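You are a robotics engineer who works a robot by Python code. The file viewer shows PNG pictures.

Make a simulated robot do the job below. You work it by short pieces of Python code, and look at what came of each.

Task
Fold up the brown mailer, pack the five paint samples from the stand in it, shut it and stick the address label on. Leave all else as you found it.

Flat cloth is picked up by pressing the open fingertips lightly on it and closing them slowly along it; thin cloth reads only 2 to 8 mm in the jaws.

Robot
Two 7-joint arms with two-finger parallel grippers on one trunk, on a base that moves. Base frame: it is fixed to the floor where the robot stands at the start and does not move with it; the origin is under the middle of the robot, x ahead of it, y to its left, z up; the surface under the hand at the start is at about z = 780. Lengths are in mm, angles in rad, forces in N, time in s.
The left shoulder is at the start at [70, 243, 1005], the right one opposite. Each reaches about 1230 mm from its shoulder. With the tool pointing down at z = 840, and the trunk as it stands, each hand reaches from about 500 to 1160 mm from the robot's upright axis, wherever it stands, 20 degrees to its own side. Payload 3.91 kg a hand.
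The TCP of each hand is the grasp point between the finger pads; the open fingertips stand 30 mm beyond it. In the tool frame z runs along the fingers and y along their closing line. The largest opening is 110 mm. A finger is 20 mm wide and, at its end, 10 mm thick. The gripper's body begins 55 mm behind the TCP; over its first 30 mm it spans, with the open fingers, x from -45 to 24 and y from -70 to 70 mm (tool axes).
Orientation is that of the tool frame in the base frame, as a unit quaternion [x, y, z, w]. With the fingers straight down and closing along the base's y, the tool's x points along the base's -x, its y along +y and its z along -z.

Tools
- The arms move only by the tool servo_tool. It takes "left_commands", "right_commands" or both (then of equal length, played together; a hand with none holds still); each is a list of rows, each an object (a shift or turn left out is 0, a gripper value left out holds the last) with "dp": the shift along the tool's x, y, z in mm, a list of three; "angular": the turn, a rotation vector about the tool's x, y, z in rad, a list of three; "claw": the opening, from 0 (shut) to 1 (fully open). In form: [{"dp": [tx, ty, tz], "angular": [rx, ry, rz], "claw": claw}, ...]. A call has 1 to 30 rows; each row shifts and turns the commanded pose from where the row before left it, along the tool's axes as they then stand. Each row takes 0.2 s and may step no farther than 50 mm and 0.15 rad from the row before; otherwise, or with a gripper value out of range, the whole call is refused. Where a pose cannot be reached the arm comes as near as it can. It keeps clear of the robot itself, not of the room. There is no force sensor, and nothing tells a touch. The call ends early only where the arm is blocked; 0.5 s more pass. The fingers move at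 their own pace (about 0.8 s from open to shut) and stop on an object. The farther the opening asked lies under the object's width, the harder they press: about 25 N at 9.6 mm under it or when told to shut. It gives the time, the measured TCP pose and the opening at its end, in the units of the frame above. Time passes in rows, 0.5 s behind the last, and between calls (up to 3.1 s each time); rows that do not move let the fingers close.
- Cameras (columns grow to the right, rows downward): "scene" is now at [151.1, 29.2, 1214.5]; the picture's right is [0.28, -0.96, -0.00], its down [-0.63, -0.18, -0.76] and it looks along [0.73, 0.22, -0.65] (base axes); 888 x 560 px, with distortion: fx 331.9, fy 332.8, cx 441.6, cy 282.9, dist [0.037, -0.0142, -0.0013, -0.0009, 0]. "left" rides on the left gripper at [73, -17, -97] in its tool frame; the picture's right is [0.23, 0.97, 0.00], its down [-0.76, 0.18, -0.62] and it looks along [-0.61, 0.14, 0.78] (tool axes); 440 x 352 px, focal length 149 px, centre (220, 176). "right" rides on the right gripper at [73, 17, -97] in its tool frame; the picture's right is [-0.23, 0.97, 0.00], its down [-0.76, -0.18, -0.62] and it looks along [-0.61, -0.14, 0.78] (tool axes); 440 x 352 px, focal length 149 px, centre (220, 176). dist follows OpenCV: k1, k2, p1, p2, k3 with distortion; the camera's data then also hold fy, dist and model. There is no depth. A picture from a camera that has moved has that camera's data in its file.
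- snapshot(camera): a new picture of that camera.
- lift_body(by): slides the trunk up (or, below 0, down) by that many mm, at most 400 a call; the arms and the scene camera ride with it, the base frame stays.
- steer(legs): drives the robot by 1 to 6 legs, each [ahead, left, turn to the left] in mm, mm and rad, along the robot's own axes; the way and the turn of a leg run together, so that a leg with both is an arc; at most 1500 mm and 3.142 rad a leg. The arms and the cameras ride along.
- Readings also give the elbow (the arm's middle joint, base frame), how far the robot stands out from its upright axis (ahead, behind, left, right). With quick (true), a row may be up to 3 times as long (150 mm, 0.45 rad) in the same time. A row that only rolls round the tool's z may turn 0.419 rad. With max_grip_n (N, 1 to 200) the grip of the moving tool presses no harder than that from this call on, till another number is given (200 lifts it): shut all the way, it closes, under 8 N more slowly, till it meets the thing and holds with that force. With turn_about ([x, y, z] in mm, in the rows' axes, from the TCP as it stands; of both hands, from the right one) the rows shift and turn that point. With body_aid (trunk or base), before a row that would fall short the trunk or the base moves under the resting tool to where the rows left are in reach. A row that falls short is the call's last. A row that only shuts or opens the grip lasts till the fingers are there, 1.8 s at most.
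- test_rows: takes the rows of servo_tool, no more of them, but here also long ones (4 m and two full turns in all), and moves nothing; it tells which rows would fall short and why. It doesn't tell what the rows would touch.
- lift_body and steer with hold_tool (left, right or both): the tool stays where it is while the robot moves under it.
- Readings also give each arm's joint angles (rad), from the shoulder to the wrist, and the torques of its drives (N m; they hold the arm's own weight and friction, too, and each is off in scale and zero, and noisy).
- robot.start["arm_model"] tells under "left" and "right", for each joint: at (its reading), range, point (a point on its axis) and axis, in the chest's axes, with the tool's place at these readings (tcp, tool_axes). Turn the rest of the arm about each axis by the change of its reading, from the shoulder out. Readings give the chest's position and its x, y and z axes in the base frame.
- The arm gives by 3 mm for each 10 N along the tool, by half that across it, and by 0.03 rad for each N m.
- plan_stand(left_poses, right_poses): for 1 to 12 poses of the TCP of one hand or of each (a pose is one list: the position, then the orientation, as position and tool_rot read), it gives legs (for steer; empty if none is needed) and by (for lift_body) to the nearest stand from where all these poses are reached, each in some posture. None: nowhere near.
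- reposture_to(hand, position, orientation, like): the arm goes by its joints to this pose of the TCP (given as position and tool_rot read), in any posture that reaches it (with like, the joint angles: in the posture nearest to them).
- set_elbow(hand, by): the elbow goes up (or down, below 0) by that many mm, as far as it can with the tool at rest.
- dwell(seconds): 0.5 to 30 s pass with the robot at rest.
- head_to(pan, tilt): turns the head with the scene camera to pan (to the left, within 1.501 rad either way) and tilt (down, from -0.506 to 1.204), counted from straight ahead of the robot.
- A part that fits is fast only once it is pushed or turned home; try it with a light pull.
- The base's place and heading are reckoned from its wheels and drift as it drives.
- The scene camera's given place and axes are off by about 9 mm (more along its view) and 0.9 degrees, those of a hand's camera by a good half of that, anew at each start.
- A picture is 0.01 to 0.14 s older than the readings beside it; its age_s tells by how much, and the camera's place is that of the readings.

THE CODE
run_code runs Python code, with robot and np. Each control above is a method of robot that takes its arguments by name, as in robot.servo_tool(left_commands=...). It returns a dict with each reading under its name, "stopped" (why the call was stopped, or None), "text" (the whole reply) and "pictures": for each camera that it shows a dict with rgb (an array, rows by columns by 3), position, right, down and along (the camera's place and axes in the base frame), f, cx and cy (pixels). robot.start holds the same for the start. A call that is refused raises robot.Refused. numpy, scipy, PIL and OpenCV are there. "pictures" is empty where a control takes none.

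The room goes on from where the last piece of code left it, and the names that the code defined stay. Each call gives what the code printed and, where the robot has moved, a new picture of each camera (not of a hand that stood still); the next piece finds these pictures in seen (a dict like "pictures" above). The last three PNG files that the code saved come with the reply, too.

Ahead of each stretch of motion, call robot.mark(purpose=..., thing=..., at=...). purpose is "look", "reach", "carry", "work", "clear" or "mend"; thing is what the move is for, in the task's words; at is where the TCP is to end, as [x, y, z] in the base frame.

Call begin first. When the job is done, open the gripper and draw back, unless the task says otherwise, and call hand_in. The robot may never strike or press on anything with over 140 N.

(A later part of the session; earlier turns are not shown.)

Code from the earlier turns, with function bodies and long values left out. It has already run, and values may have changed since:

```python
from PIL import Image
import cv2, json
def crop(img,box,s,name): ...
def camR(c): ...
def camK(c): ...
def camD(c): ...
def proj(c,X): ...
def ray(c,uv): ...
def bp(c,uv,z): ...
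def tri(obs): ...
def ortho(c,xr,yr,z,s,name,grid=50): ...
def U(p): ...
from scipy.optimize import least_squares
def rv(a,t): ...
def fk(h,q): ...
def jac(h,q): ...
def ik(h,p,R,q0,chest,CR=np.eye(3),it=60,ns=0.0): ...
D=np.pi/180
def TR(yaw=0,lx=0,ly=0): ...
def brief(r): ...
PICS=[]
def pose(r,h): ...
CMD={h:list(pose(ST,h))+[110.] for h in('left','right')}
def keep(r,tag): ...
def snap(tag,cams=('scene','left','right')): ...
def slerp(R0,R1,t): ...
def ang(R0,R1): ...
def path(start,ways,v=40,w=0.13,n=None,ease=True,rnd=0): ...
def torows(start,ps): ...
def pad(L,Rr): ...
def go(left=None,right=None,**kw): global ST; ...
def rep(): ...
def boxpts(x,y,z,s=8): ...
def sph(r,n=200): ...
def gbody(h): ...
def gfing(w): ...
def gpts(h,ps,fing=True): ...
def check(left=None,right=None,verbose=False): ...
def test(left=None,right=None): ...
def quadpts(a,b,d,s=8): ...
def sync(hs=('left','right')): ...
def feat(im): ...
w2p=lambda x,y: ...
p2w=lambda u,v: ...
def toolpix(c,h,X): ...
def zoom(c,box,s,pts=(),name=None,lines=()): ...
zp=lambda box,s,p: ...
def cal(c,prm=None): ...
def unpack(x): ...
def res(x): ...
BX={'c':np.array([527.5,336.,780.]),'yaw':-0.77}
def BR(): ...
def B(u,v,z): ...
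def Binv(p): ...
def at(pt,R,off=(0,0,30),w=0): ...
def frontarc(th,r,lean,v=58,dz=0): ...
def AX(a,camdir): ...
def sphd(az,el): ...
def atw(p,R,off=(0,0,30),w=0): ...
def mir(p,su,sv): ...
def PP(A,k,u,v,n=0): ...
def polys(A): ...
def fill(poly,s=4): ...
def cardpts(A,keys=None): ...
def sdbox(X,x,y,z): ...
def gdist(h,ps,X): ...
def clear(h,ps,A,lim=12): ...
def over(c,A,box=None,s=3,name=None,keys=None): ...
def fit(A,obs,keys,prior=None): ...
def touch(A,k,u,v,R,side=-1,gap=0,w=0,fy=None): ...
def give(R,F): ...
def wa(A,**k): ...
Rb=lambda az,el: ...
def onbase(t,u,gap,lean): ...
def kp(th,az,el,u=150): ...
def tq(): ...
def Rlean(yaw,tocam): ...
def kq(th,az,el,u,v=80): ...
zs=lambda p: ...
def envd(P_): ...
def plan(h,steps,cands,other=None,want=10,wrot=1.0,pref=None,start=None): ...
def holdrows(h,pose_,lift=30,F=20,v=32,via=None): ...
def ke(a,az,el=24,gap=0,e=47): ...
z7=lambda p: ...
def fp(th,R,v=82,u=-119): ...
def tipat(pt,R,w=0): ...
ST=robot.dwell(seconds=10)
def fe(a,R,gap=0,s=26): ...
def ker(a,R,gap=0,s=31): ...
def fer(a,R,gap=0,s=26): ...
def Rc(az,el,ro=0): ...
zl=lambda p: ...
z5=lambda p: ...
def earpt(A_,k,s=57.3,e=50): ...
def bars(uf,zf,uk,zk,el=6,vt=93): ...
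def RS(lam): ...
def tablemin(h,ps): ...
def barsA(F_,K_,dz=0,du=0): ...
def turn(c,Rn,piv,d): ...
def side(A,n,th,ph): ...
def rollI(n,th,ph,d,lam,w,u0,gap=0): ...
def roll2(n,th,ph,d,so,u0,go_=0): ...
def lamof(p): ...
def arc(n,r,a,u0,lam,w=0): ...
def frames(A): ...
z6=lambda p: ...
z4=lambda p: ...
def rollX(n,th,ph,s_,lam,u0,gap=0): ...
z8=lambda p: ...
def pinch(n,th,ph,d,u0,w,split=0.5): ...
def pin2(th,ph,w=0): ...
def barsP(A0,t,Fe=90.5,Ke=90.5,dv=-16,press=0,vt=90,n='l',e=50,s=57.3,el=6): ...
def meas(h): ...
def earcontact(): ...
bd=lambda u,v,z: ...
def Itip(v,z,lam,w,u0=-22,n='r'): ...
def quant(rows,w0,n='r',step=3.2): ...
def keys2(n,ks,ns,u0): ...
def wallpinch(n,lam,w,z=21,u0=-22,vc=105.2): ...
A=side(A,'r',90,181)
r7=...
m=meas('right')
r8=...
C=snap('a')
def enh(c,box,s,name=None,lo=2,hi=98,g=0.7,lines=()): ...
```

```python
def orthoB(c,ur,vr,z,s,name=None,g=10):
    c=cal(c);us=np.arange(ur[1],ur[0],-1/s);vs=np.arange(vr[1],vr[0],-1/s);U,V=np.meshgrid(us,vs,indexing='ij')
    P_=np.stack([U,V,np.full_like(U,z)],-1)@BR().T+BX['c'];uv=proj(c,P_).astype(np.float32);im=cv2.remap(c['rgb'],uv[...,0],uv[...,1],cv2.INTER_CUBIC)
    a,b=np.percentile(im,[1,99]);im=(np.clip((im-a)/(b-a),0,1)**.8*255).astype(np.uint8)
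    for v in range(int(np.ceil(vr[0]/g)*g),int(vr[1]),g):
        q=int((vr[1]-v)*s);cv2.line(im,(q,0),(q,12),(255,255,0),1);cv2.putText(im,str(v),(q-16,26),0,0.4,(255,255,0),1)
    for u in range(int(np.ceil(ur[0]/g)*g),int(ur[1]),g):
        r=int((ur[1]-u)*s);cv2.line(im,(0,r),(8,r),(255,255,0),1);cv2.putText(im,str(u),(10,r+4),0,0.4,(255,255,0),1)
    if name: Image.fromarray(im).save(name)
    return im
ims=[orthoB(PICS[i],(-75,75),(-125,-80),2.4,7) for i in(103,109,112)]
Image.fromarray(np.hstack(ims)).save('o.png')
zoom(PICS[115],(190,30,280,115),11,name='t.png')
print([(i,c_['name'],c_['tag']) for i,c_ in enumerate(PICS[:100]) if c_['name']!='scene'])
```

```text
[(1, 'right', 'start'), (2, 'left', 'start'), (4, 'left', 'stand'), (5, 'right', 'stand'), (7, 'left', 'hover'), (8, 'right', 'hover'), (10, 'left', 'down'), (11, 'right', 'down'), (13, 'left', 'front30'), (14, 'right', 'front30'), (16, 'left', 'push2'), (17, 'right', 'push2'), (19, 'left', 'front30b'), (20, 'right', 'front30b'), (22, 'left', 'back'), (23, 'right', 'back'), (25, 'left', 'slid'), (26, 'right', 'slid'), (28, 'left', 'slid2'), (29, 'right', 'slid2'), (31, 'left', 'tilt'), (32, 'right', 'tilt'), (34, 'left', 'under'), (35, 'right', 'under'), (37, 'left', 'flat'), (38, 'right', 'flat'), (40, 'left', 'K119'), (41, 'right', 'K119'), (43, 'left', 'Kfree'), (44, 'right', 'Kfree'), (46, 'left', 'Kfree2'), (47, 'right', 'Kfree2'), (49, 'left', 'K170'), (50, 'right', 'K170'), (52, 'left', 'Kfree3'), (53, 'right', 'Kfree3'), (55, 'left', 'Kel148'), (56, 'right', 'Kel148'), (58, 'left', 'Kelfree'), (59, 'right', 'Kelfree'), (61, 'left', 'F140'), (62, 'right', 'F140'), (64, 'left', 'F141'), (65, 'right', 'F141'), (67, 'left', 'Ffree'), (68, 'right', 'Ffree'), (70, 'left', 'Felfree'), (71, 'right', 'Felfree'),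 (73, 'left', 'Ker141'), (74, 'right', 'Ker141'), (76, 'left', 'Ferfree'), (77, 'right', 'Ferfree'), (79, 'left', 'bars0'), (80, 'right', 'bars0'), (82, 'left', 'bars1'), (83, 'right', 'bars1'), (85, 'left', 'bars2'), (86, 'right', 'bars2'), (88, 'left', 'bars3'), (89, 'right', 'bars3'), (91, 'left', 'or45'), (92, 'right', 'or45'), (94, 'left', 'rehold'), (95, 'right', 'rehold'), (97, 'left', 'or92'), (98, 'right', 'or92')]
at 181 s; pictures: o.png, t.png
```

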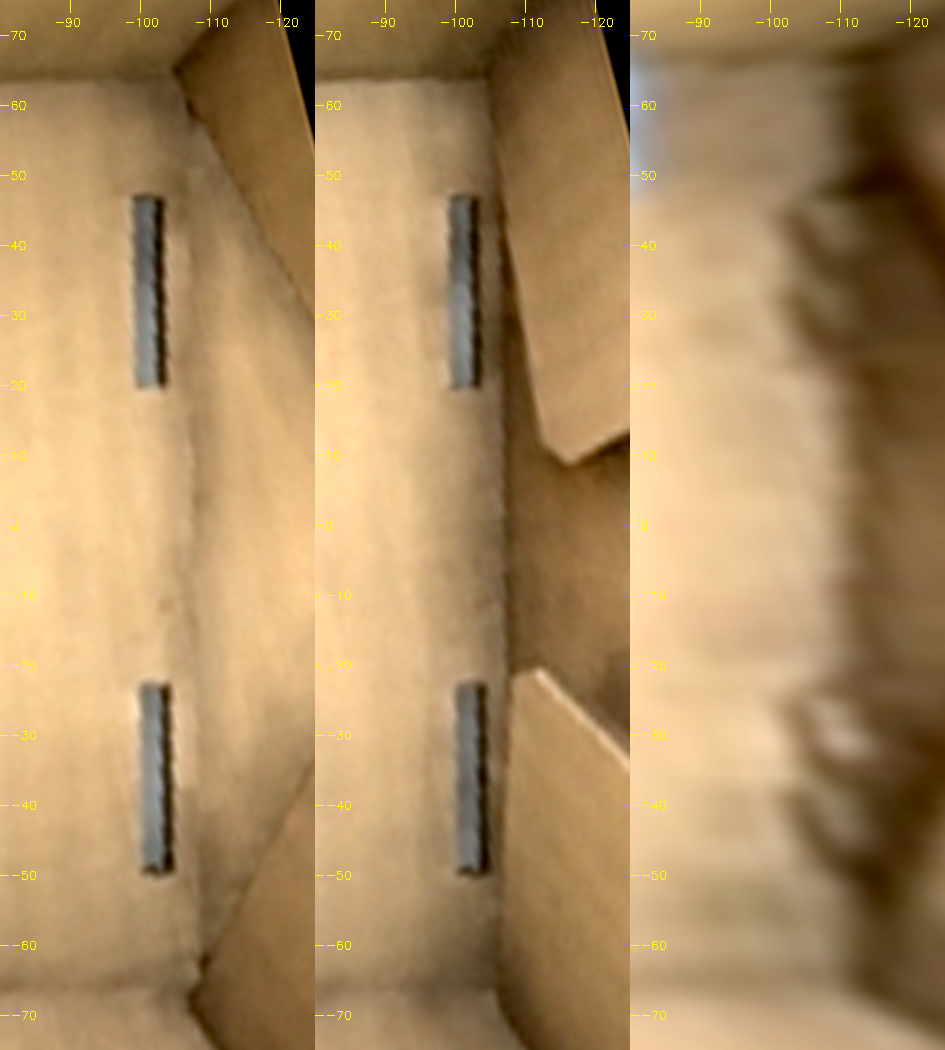

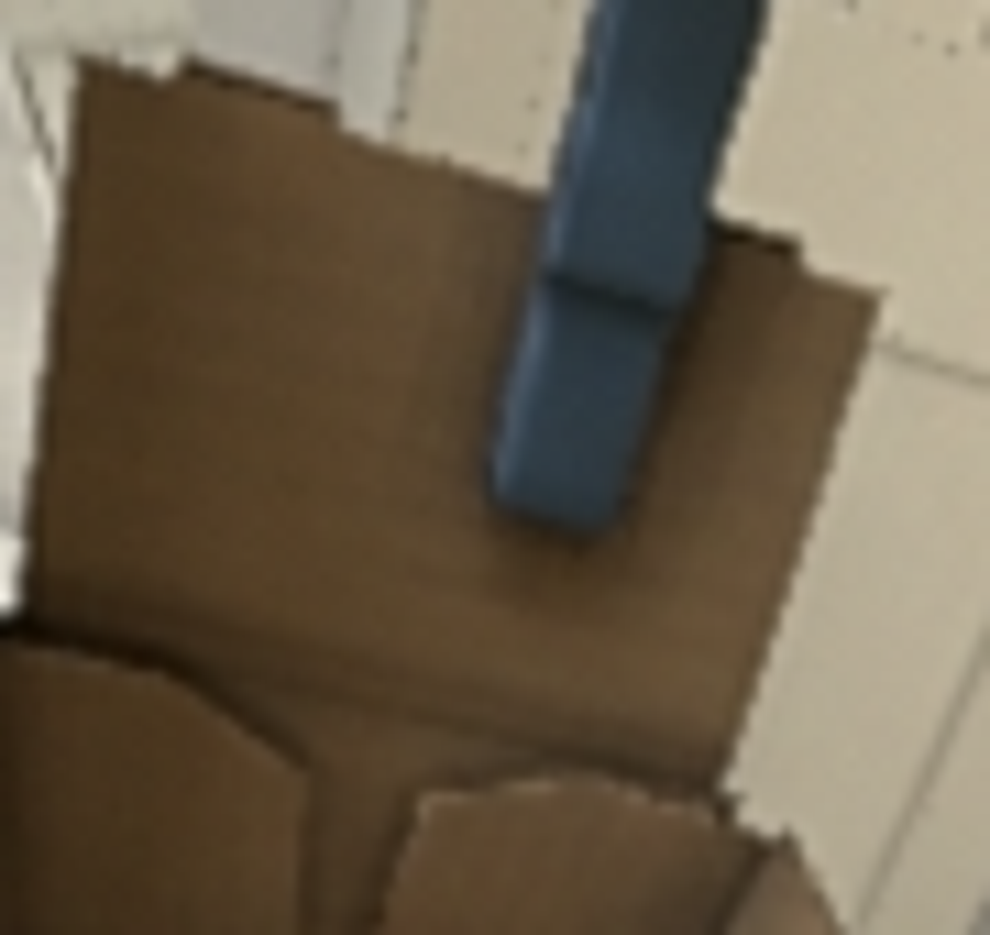

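```python
ims=[zoom(PICS[i],(186,78,266,106),12) for i in(127,130,133,136,139)]
Image.fromarray(np.vstack(ims)).save('o.png')
ims=[enh(PICS[i],(186,125,226,175),10) for i in(128,131,134,137,140)]
Image.fromarray(np.vstack([np.hstack(ims[:3]),np.hstack(ims[3:]+[ims[0]*0])])).save('t.png')
```

```text
at 181 s; pictures: o.png, t.png
```

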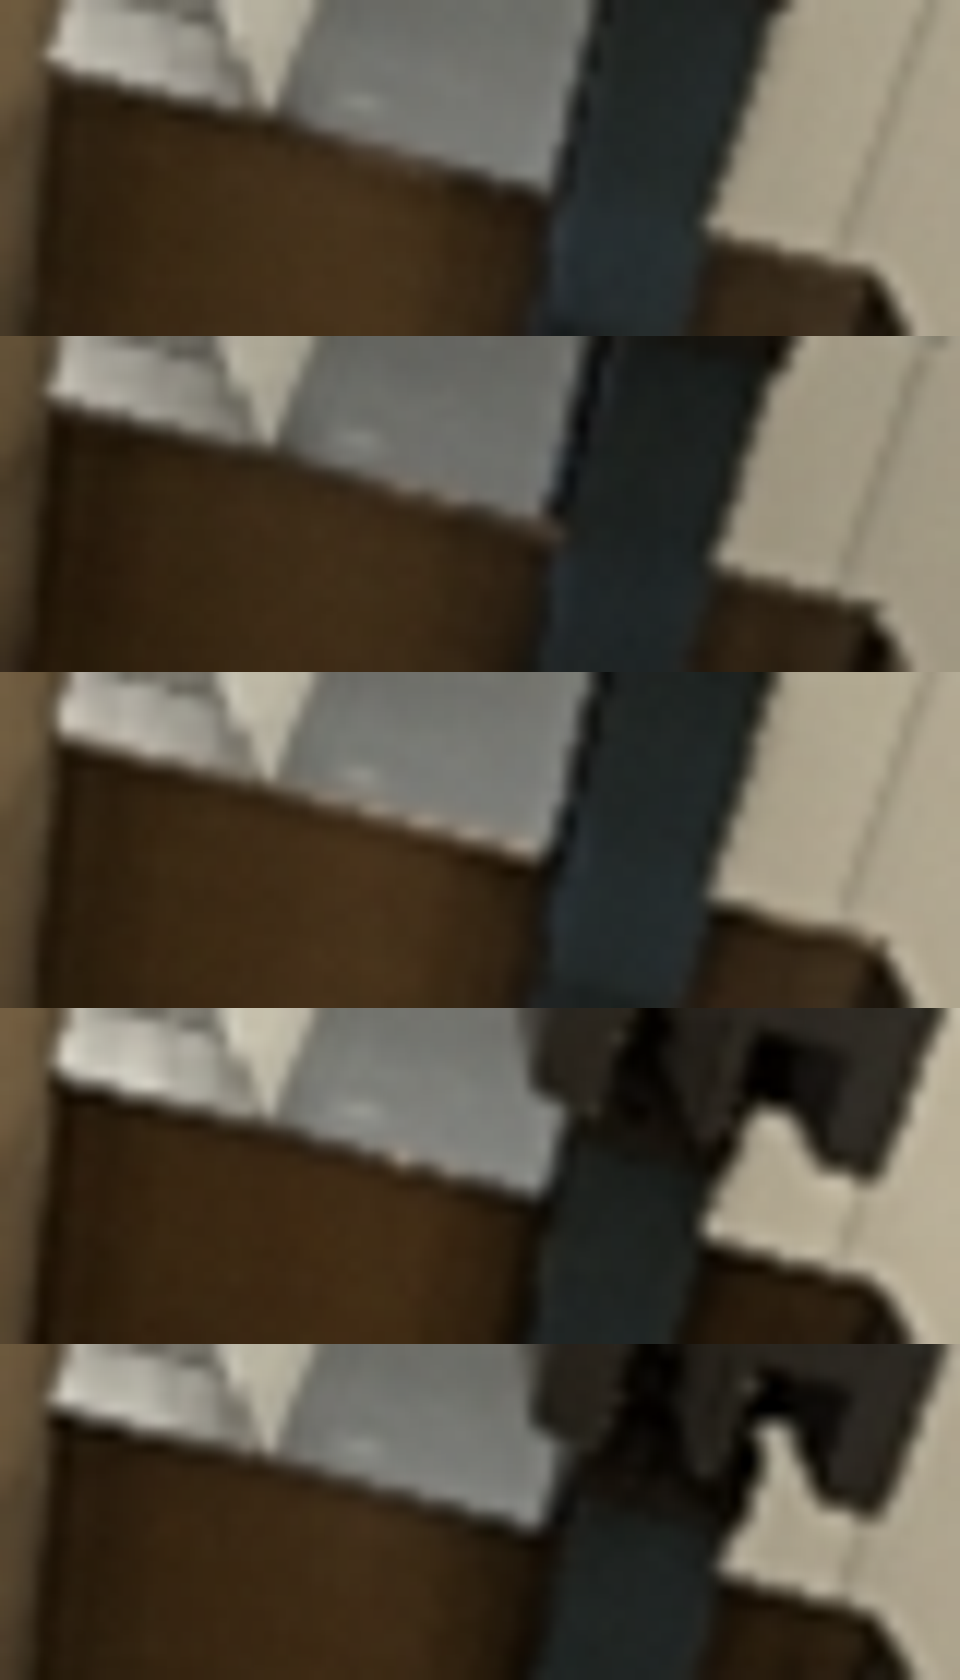

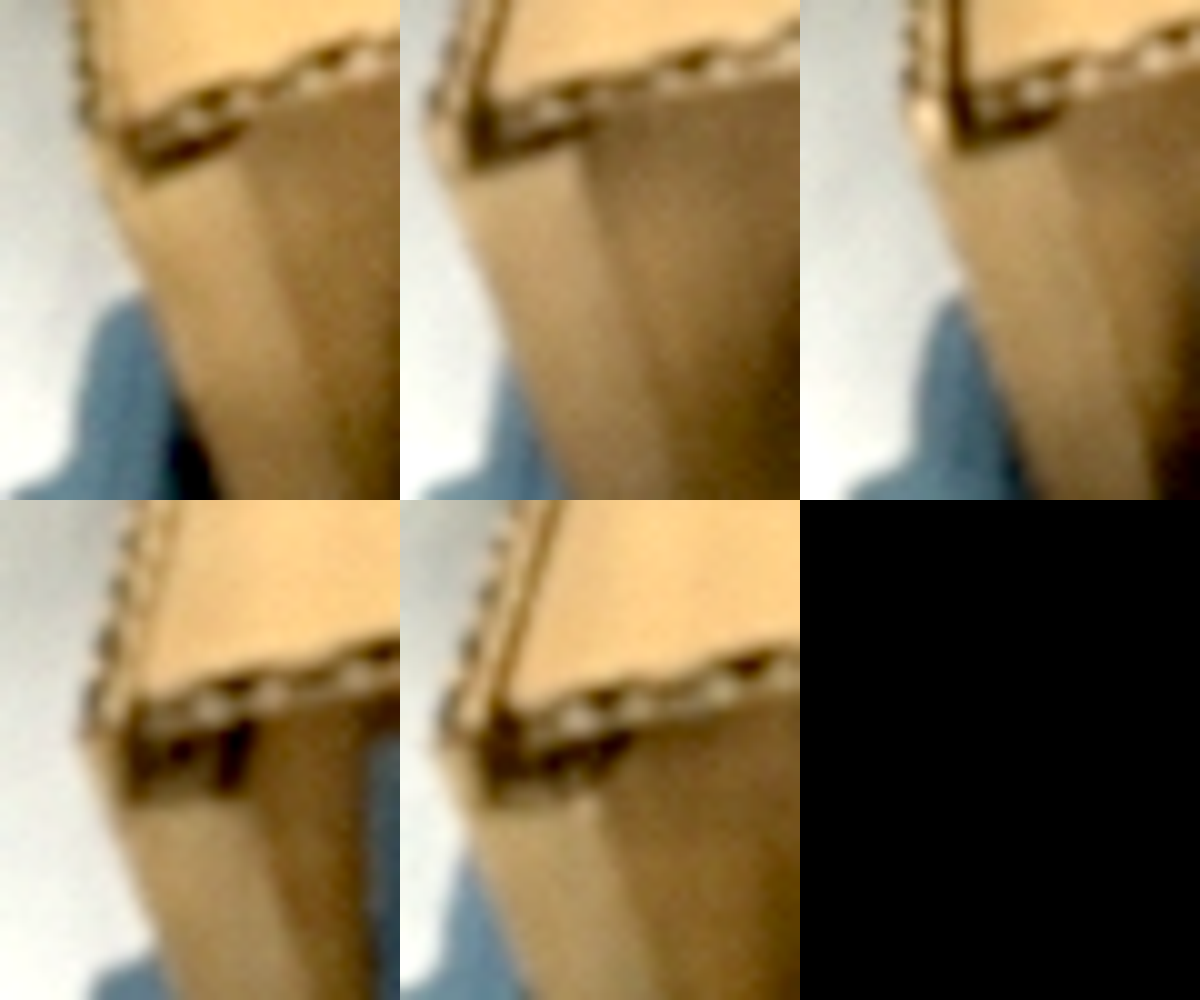

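```python
bl=(125,75,315,215)
A=side(A,'r',90,170)
a=over(C['left'],A,bl,6,'l.png',keys=['F','K','Fel','Kel','or'])
over(C['right'],A,(150,20,440,230),4,'r.png',keys=['F','K','Fel','Kel','or'])
over(C['scene'],A,(330,190,510,290),6,'s.png',keys=['F','K','ol','il','or'])
```

```text
at 181 s; pictures: l.png, r.png, s.png
```

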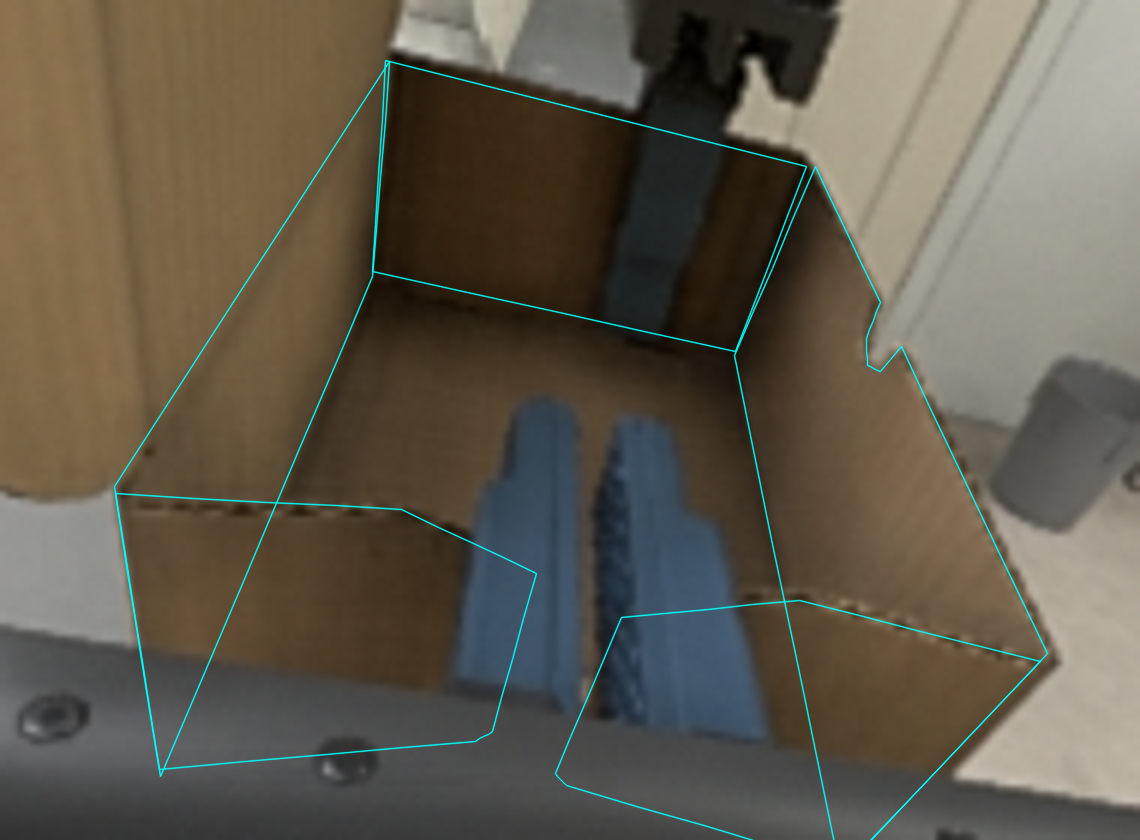

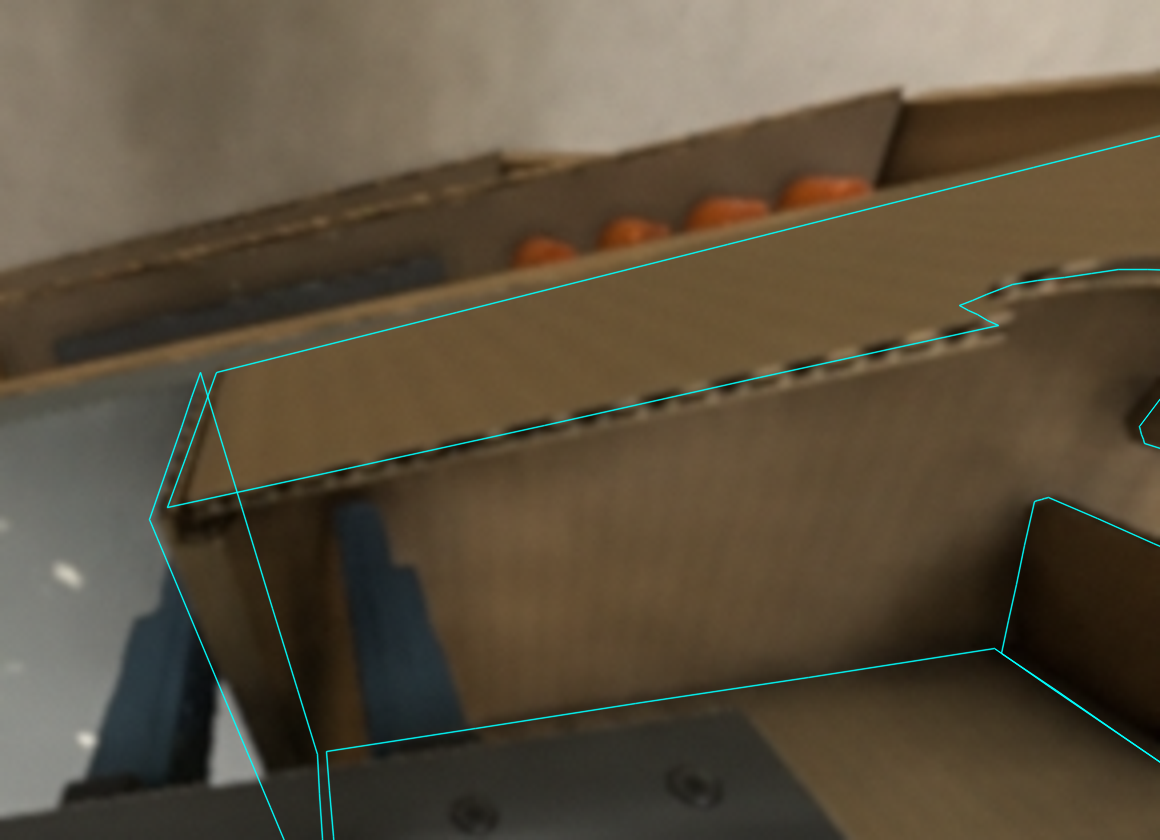

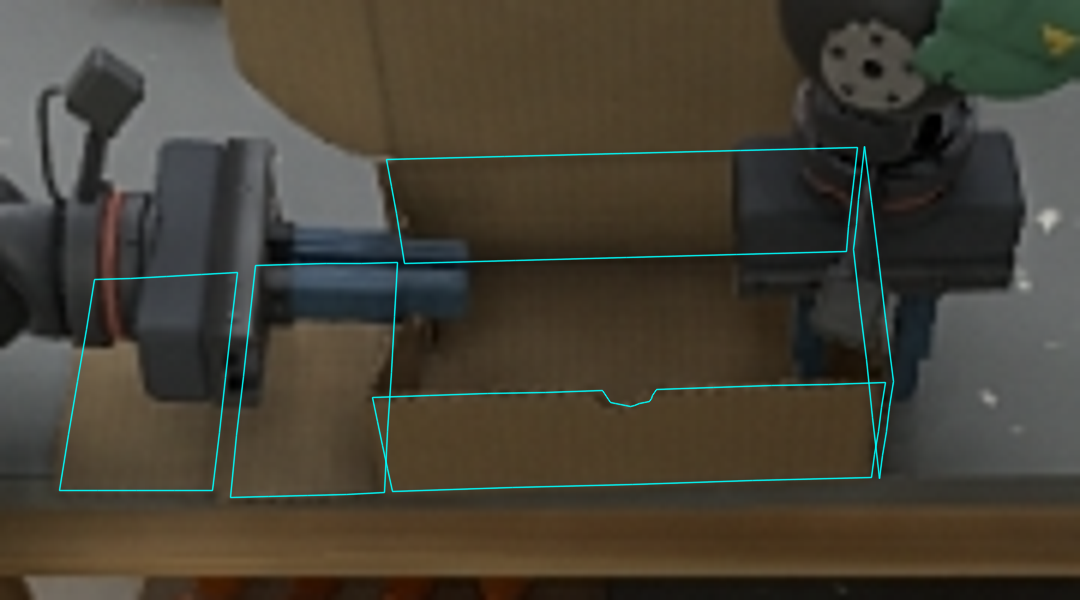

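```python
BX['c']=BX['c']+bd(0,3.7,0)
for k in('Fel','Kel'):A[k]+=3
r9=[wallpinch('r',0,30,15,vc=104),wallpinch('r',0,0,17,vc=104.6),wallpinch('r',0,0,17,vc=105.2),wallpinch('r',-1,0,16,vc=105.6),wallpinch('r',-2,0,12,vc=106.2),wallpinch('r',-2.5,0,7,vc=106.5),wallpinch('r',-2.5,0,2.5,vc=106.5),wallpinch('r',-2.5,0,1,vc=106.5)]
robot.mark(purpose='work',thing='tabs of the right inner panel',at=[float(x) for x in r9[-1][0]])
go(None,r9)
m=meas('right');print(np.round(Binv(m[0]+m[1]@[0,0,30]),1))
C=snap('a')
zoom(C['left'],(170,70,270,160),10,name='l.png')
enh(C['right'],(186,125,236,185),12,'r.png')
```

```text
left p [425.6 457.1 844.6] err [1.46 0.14 5.3 ] rot err [-0.2 -0.4  0.1] w 6.2 q [ 0.23  0.23 -0.13  1.57  1.69 -1.43  1.78]
right p [409.6 257.4 822.1] err [ 0.63  0.55 10.93] rot err [ 1.8 -0.4  0.2] w 9.4 q [ 1.48  0.55 -2.01  1.76 -1.78  1.11 -1.9 ]
[ -21.1 -105.    11.9]
at 183 s; pictures: scene, right, l.png, r.png
```

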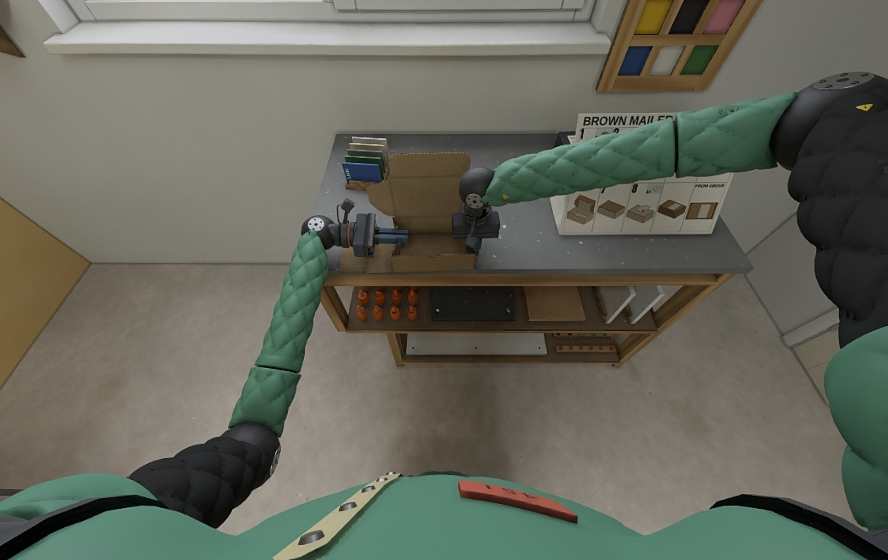

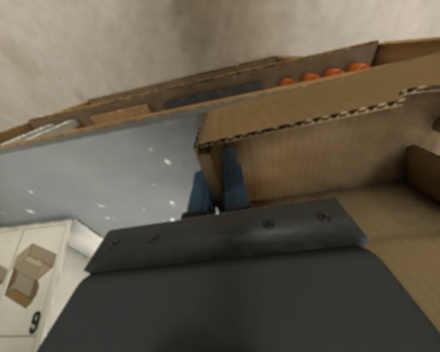

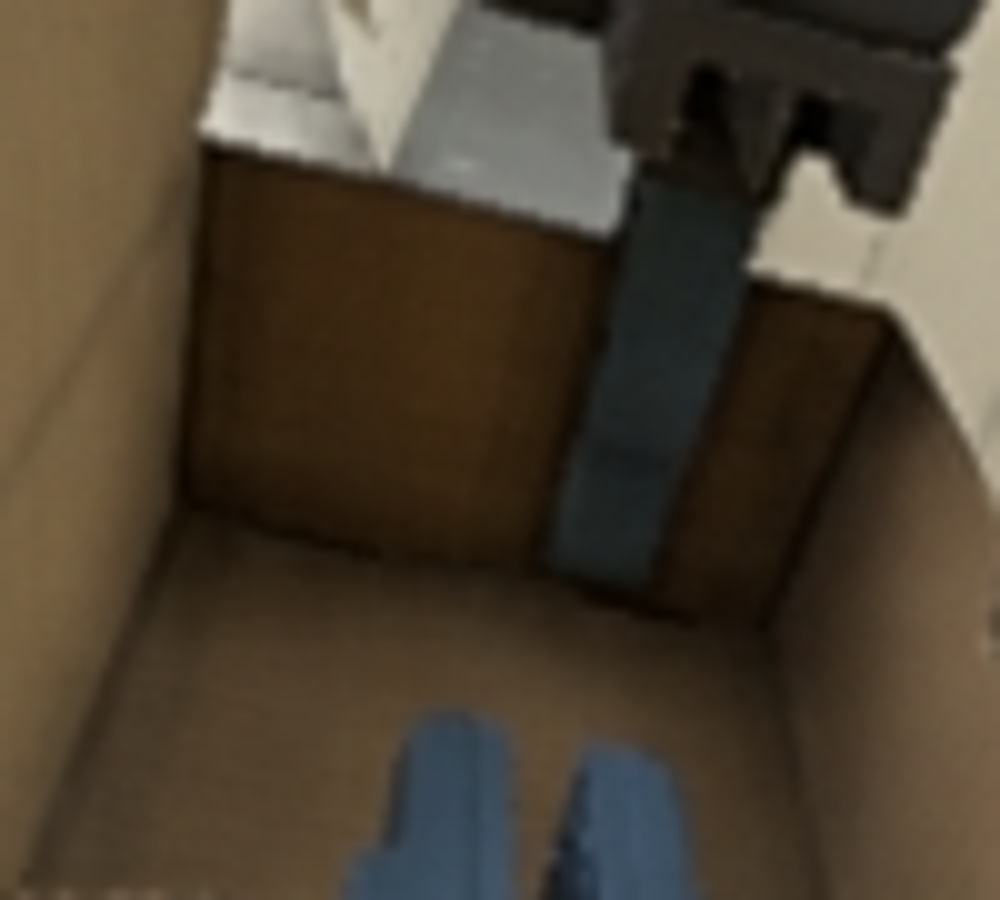

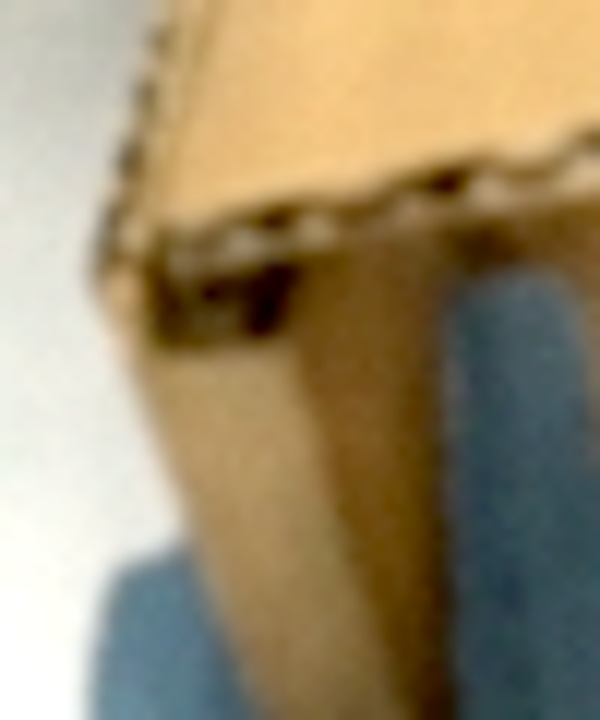

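```python
def avg(cam,n=6):
    cs=[snap('avg',(cam,))[cam] for i in range(n)];c_=dict(cs[-1]);c_['rgb']=np.mean([x['rgb'] for x in cs],0).round().astype(np.uint8);del PICS[-n:];PICS.append(c_);return c_
a=avg('right');t0=ST['t']
ST=robot.dwell(seconds=3);rep()
b=avg('right')
Image.fromarray(np.hstack([enh(x,(190,132,226,168),16) for x in(PICS[137],a,b)])).save('r.png')
l=avg('left');enh(l,(180,108,255,143),15,'l.png')
```

```text
left p [425.6 457.3 844.6] err [1.46 0.34 5.3 ] rot err [-0.2 -0.3  0.2] w 6.1 q [ 0.23  0.23 -0.13  1.58  1.69 -1.43  1.78]
right p [408.8 257.9 821.4] err [-0.17  1.05 10.23] rot err [ 1.6 -0.6  0.3] w 9.2 q [ 1.48  0.54 -2.02  1.76 -1.78  1.12 -1.89]
at 186 s; pictures: scene, r.png, l.png
```

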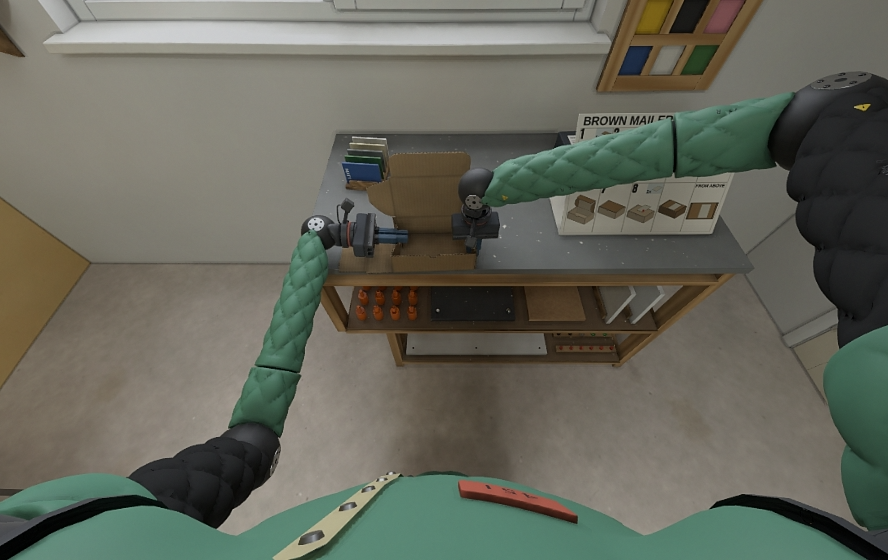

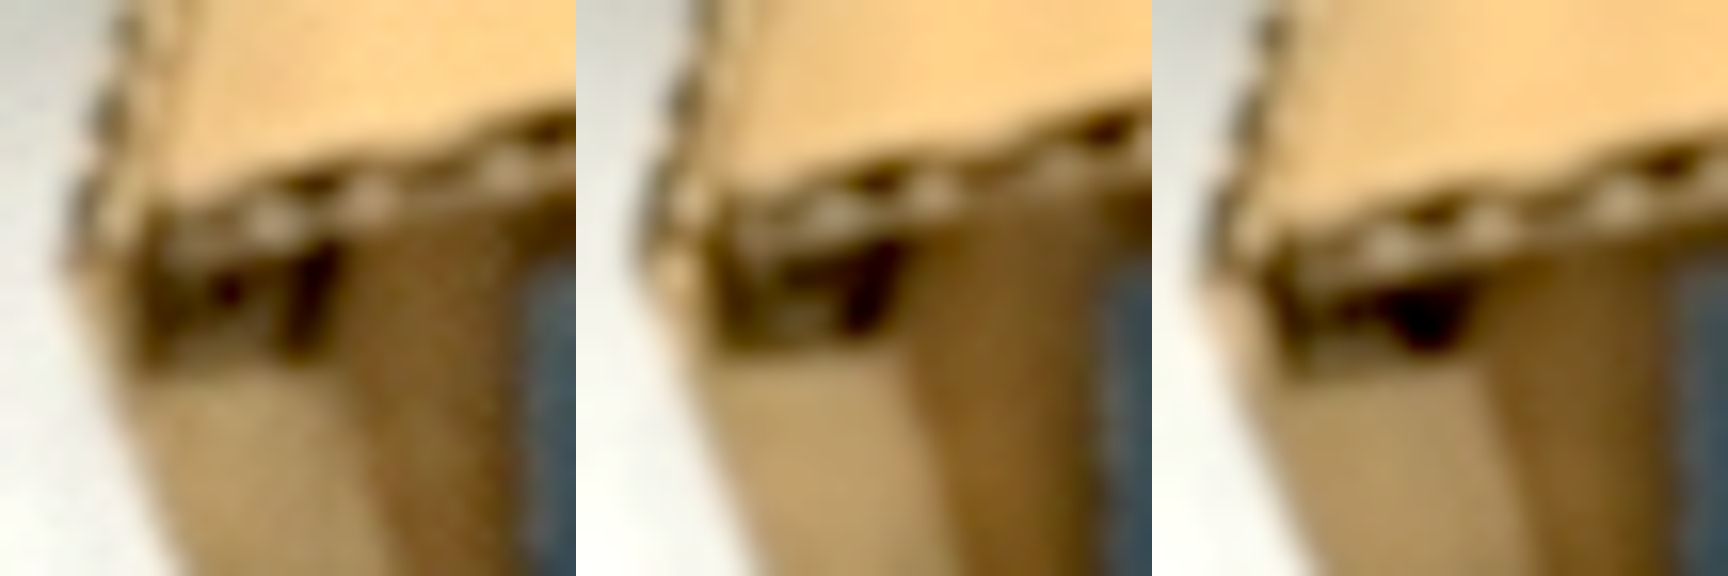

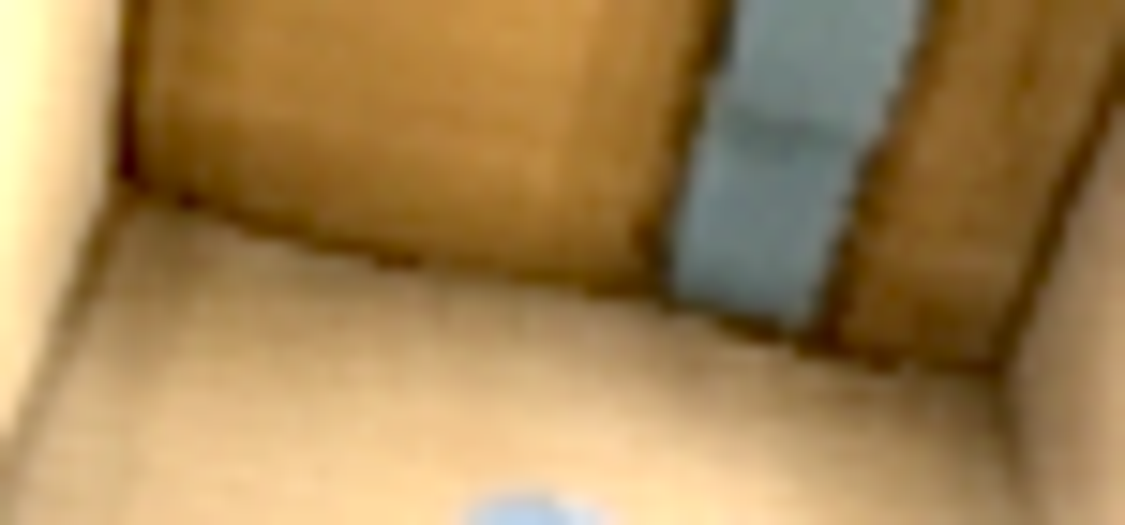

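```python
r10=[wallpinch('r',-2,0,5,vc=106),wallpinch('r',-1.2,0,9,vc=105.5),wallpinch('r',-1,13,9.5,vc=105.2),wallpinch('r',-0.5,30,11,vc=105),wallpinch('r',0,30,12,vc=105)]
robot.mark(purpose='work',thing='tabs of the right inner panel',at=[float(x) for x in r10[-1][0]])
go(None,r10)
b=avg('right');l=avg('left');enh(l,(180,108,255,143),15,'l.png');enh(b,(180,105,260,220),10,'r.png')
```

```text
left p [425.8 457.2 844.5] err [1.66 0.24 5.2 ] rot err [-0.1 -0.3  0.1] w 5.8 q [ 0.23  0.23 -0.13  1.58  1.7  -1.43  1.78]
right p [408.8 256.6 821.2] err [-0.17 -0.44 -1.  ] rot err [-0.1 -0.3  0.2] w 30.0 q [ 1.48  0.55 -2.01  1.77 -1.78  1.11 -1.89]
at 187 s; pictures: scene, right, l.png, r.png
```

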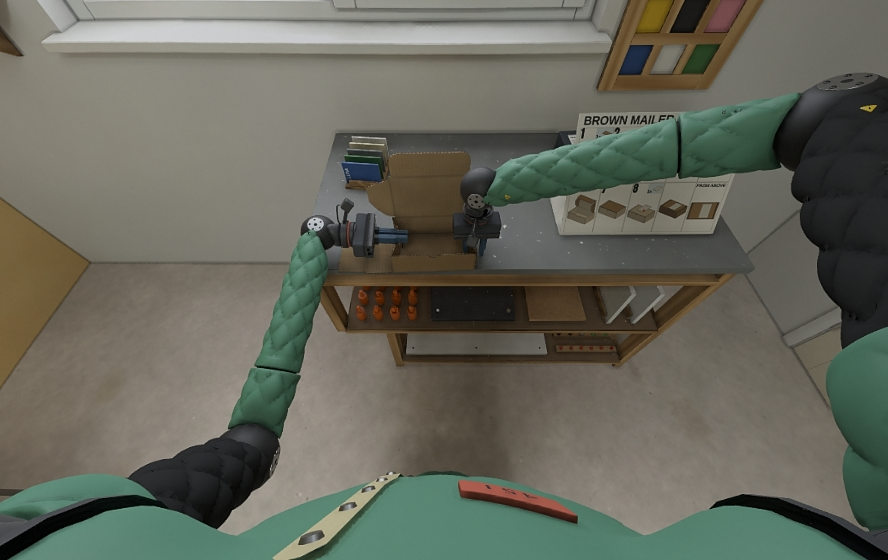

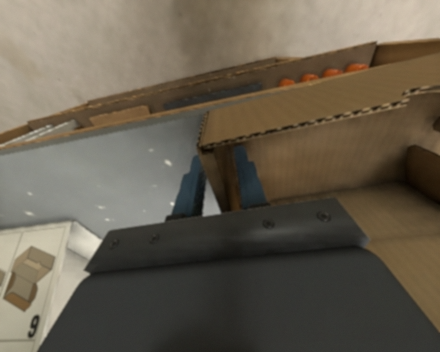

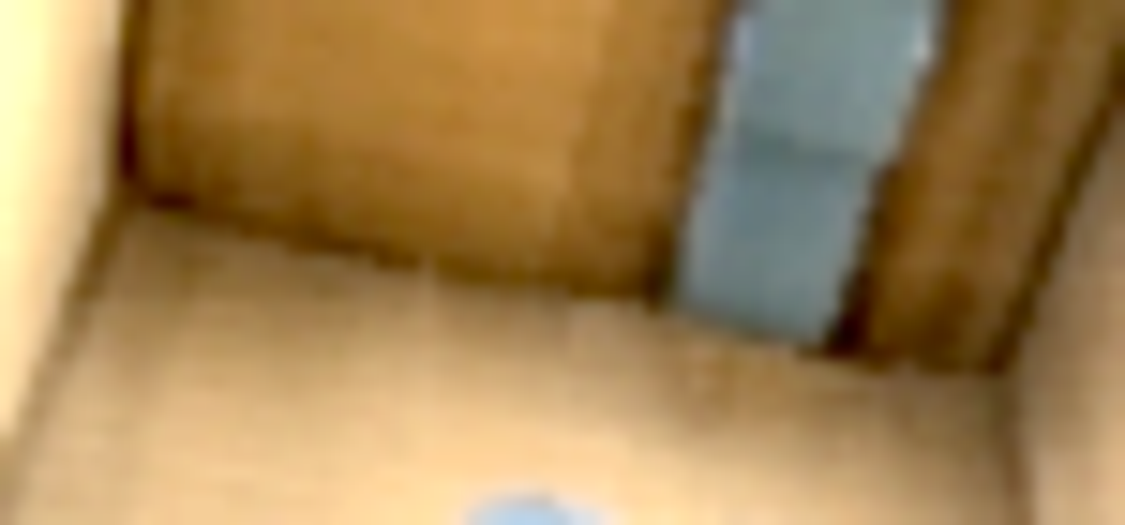

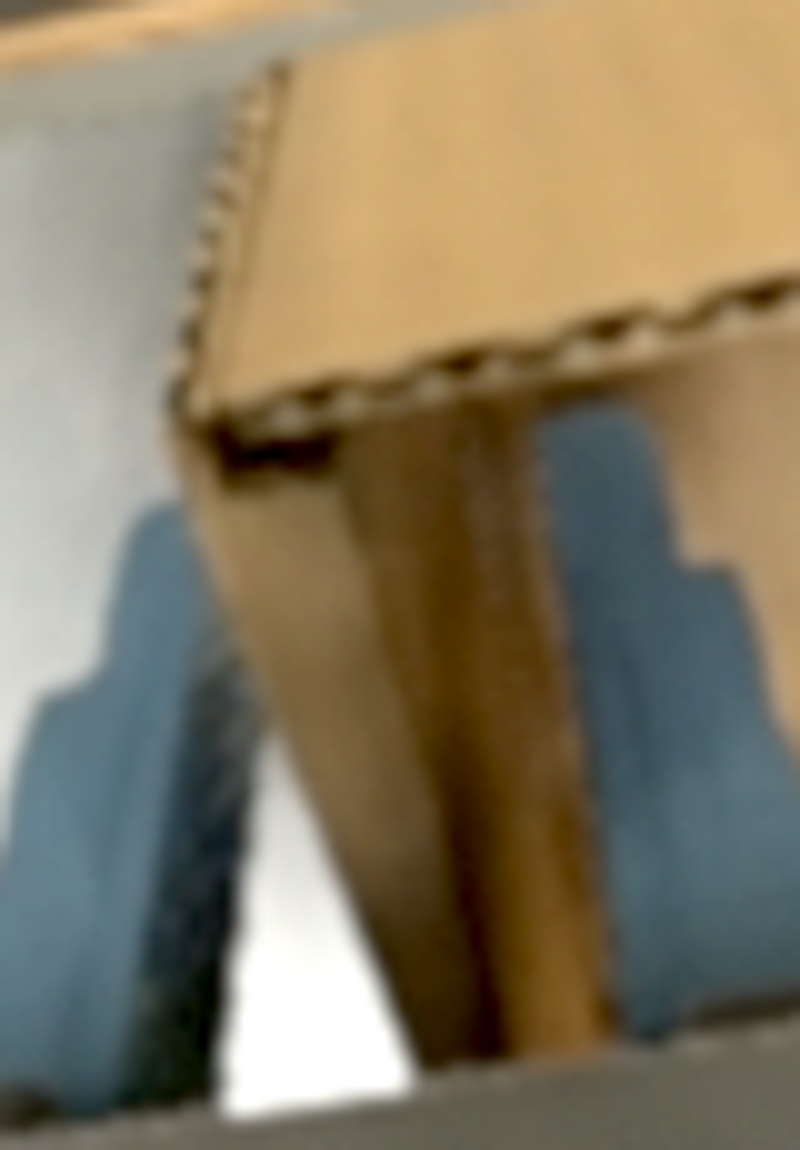

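```python
A=side(A,'r',90,180);A['sr']=90;A['ir']=90
def Tb(p,rho,sh=(0,0,0)):
    "a pose given on the resting box, carried along as the box is tilted up about its right edge and shifted"
    o=B(0,-109.7,0);Rt=rv(BR()@[1,0,0],rho*D);return [Rt@(p[0]-o)+o+np.array(sh,float),Rt@p[1],p[2]]
def Tinv(p,rho,sh=(0,0,0)):
    o=B(0,-109.7,0);Rt=rv(BR()@[1,0,0],-rho*D);return [Rt@(p[0]-np.array(sh,float)-o)+o,Rt@p[1],p[2]]
def rollI(n,th,ph,d,lam,w,u0,gap=0):
    s=1 if n=='l' else -1;return touch(side(A,n,th,ph),'i'+n,u0,s*(183.5+d),BR()@TR(0,0,s*lam),gap=gap,w=w,fy=-s)
def roll2(n,th,ph,d,so,u0,go_=0):
    s=1 if n=='l' else -1;A_=side(A,n,th,ph)
    def f(x):
        R=BR()@TR(0,0,s*x[0]);a=touch(A_,'i'+n,u0,s*(183.5+d),R,w=x[1],fy=-s);b=touch(A_,'o'+n,u0,s*(108.5+so),R,w=x[1],fy=s,gap=go_);return (a[0]-b[0])
    r=least_squares(f,[110-th,45]);return rollI(n,th,ph,d,r.x[0],r.x[1],u0)
def ikq(h,p,q=None,it=80):
    q,e,mg,pts=ik(h,p[0],p[1],np.array(ST[h+'_joint angles']) if q is None else q,np.array(ST['chest position']),np.array(ST['chest axes']).T,it=it,ns=0.05);return q,e,mg,pts
print([j['range'] for j in robot.start['arm_model']['left']['joints']] if 'joints' in robot.start['arm_model']['left'] else robot.start['arm_model']['left'].keys())
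for rho in(20,30,40):
    q=None
    for p in [rollI('l',0,0,38,97,44,-22,gap=12),roll2('l',12,100,35,53,-22)]:
        P_=Tb(p,rho);q,e,mg,pts=ikq('left',P_,q);print(rho,np.round(P_[0]),round(np.degrees(np.arccos(-P_[1][2,2]))),np.round(q,2),round(e,1),round(mg,2),tablemin('left',[P_]))
    P_=Tb(wallpinch('r',0,9,14),rho);q,e,mg,pts=ikq('right',P_);print('  right',np.round(q,2),round(mg,2),round(envd(gpts('right',P_))),tablemin('right',[P_]))
for k in[(60,97,35,53),(90,95,34,50),(90,166,45,21)]:
    P_=roll2('l',*k,-22);q,e,mg,pts=ikq('left',P_);print(k,np.round(q,2),round(e,1),round(mg,2))
```

```text
dict_keys(['at', 'range', 'point', 'axis', 'slides', 'tcp', 'tool_axes'])
20 [396. 604. 859.] 77 [ 0.2   0.48 -0.1   1.61  1.82 -1.47  0.21] 0.0 0.54 23.2
20 [399. 528. 910.] 77 [ 0.24  0.47 -0.19  1.72  1.79 -1.36  0.35] 0.0 0.64 73.9
  right [ 1.31  0.71 -1.81  1.76 -1.66  0.91 -2.14] 0.75 155 9.9
30 [397. 585. 919.] 67 [ 0.26  0.56 -0.17  1.75  1.71 -1.44  0.4 ] 0.0 0.57 96.0
30 [400. 502. 956.] 67 [ 0.33  0.54 -0.3   1.83  1.67 -1.33  0.53] 0.0 0.67 132.8
  right [ 1.25  0.76 -1.76  1.75 -1.52  0.79 -2.31] 0.69 132 7.3
40 [398. 556. 975.] 57 [ 0.37  0.63 -0.29  1.86  1.61 -1.43  0.6 ] 0.0 0.58 151.5
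40 [401. 467. 997.] 57 [ 0.47  0.6  -0.45  1.9   1.56 -1.33  0.73] 0.0 0.61 175.2
  right [ 1.15  0.8  -1.66  1.72 -1.35  0.73 -2.53] 0.47 111 4.5
(60, 97, 35, 53) [ 0.32  0.55 -0.38  1.78  1.42 -1.39  0.53] 0.0 0.62
(90, 95, 34, 50) [ 0.58  0.63 -0.75  1.84  1.17 -1.46  0.85] 0.0 0.55
(90, 166, 45, 21) [ 0.75  0.65 -1.04  1.81  1.05 -1.54  0.99] 0.0 0.47
at 187 s; pictures: none, as the robot has not moved
```

```python
RHO=22;SH=np.array([15,0,3.])
hold=wallpinch('r',0,0,12,vc=105.2)
cl=CMD['left'];ml=meas('left')
pre=Tb(rollI('l',0,0,88,97,44,-22,gap=16),RHO,SH);print(pre[0])
w1=[ml[0]+[0,8,26],cl[1],cl[2]];w2=[ml[0]+[0,70,48],slerp(cl[1],pre[1],0.25),24];w3=[pre[0]+[2,-6,22],slerp(cl[1],pre[1],0.68),44]
L=[cl]*2+path(cl,[w1,w2,w3,pre],v=26,w=0.13,rnd=10)
L=quant(L,cl[2],'l');n=len(L);print(n)
k0=n-9;ts=np.r_[np.zeros(k0),(1-np.cos(np.linspace(0,np.pi,10)[1:]))/2]
Rr=[Tb(hold,RHO*t,[SH[0]*t,0,min(3,t*40)]) for t in ts]
check(L,Rr);A2=wa(A,Fel=88,Kel=95)
for p,t in zip(L,ts): print(round(t,2),np.round(p[0]),round(p[2]),clear('left',Tinv(p,RHO*t,[SH[0]*t,0,min(3,t*40)]),A2,20),tablemin('left',[p]))
test(L,Rr)
```

```text
[409.33 648.98 889.28]
18
18 rows {'left ikerr': (-0.0, 17), 'left margin': (0.53, 12), 'left zmin': (747.49, 0), 'left body zmin': (799.26, 0), 'left sheet': (424.13, 0), 'left stand': (161.49, 6), 'left disp': (556.8, 1), 'left wall': (429.07, 10), 'right ikerr': (-0.0, 17), 'right margin': (0.59, 0), 'right zmin': (792.2, 0), 'right body zmin': (848.6, 17), 'right sheet': (144.84, 17), 'right stand': (281.53, 0), 'right disp': (318.03, 17), 'right wall': (424.76, 17), 'hands': (103.25, 2)}
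{'left': array([ 0.24,  0.61, -0.16,  1.6 ,  1.92, -1.44,  0.22]), 'right': array([ 1.19,  0.72, -1.64,  1.72, -1.68,  0.99, -2.21])}
0.0 [424. 457. 839.] 8 {'f:Fel': -6.3, 'f:Kel': -6.2, 'B:dl': 11.9, 'B:ol': 19.0} 19.3
0.0 [424. 457. 839.] 8 {'f:Fel': -6.3, 'f:Kel': -6.2, 'B:dl': 11.9, 'B:ol': 19.0} 19.3
0.0 [425. 459. 848.] 8 {'f:Fel': -0.7, 'f:Kel': -1.1, 'B:dl': 8.5} 27.5
0.0 [425. 464. 865.] 8 {'f:Fel': 13.7, 'f:Kel': 11.3, 'B:dl': 3.5} 44.8
0.0 [427. 480. 876.] 14 {'B:dl': 11.8} 51.1
0.0 [427. 499. 883.] 19 {} 51.2
0.0 [427. 519. 890.] 24 {} 52.3
0.0 [425. 539. 895.] 28 {} 52.4
0.0 [422. 560. 898.] 31 {} 52.1
0.03 [420. 581. 902.] 35 {} 53.0
0.12 [417. 601. 905.] 39 {} 55.0
0.25 [414. 622. 909.] 42 {} 58.3
0.41 [411. 641. 910.] 42 {} 60.1
0.59 [411. 645. 905.] 42 {} 57.8
0.75 [410. 646. 900.] 42 {} 55.8
0.88 [410. 648. 894.] 42 {} 54.9
0.97 [409. 649. 890.] 42 {} 55.0
1.0 [409. 649. 888.] 42 {} 55.1
every row is in reach
at 187 s; pictures: scene
```

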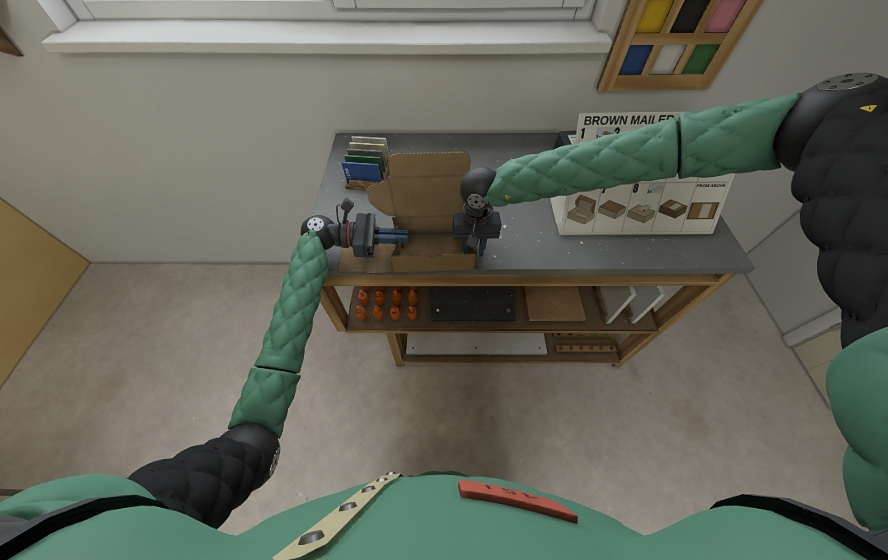

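```python
w1=[ml[0]+[0,20,20],cl[1],cl[2]]
L=[cl]*2+path(cl,[w1,w2,w3,pre],v=26,w=0.13,rnd=10);L=quant(L,cl[2],'l');n=len(L)
for p in L[-5:]: p[2]=L[-6][2]
k0=n-9;ts=np.r_[np.zeros(k0),(1-np.cos(np.linspace(0,np.pi,10)[1:]))/2]
Rr=[Tb(hold,RHO*t,[SH[0]*t,0,min(3,t*40)]) for t in ts]
print([clear('left',p,A2,20) for p in L[2:6]],[round(p[2]) for p in L])
robot.mark(purpose='reach',thing='left side flap of the mailer',at=[float(x) for x in L[-1][0]])
go(L,Rr)
BX['c']=BX['c']+[15,0,0];SH=np.array([0,0,3.]);A['Fel']=88;A['Kel']=93
def overT(c,A,rho,sh,box=None,s=2,name=None,keys=None):
    c=cal(c);box=box or (0,0,c['rgb'].shape[1],c['rgb'].shape[0]);ls=[]
    for k,P_ in polys(A).items():
        if keys and k not in keys: continue
        P_=np.array([Tb([x,np.eye(3),0],rho,sh)[0] for x in P_]);Q=np.vstack([P_,P_[:1]]);Q=np.vstack([a+(b-a)*np.linspace(0,1,5)[:,None] for a,b in zip(Q,Q[1:])]);ls.append(proj(c,Q))
    return zoom(c,box,s,name=name,lines=ls)
C=snap('a')
overT(C['scene'],A,RHO,SH,(290,130,560,310),4,'s.png');overT(C['left'],A,RHO,SH,None,2,'l.png');overT(C['right'],A,RHO,SH,None,2,'r.png')
```

```text
[{'f:Fel': -1.6, 'f:Kel': -2.9, 'B:dl': 12.0}, {'f:Fel': 9.3, 'f:Kel': 9.3, 'B:dl': 14.0}, {'f:Fel': 18.5, 'f:Kel': 16.0}, {}] [8, 8, 8, 8, 14, 19, 24, 28, 31, 35, 39, 42, 42, 42, 42, 42, 42, 42]
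left p [411.2 649.9 887.8] err [ 1.88  0.69 -0.63] rot err [ 0.1  0.1 -0.1] w 42.6 q [ 0.23  0.4   0.07  1.62  1.71 -1.66  0.28]
right p [425.3 241.9 820.7] err [ 0.73  1.11 -3.13] rot err [-0.1  0.2 -0. ] w 8.9 q [ 1.37  0.7  -1.88  1.75 -1.58  0.84 -2.19]
at 192 s; pictures: scene, right, left, s.png, l.png, r.png
```

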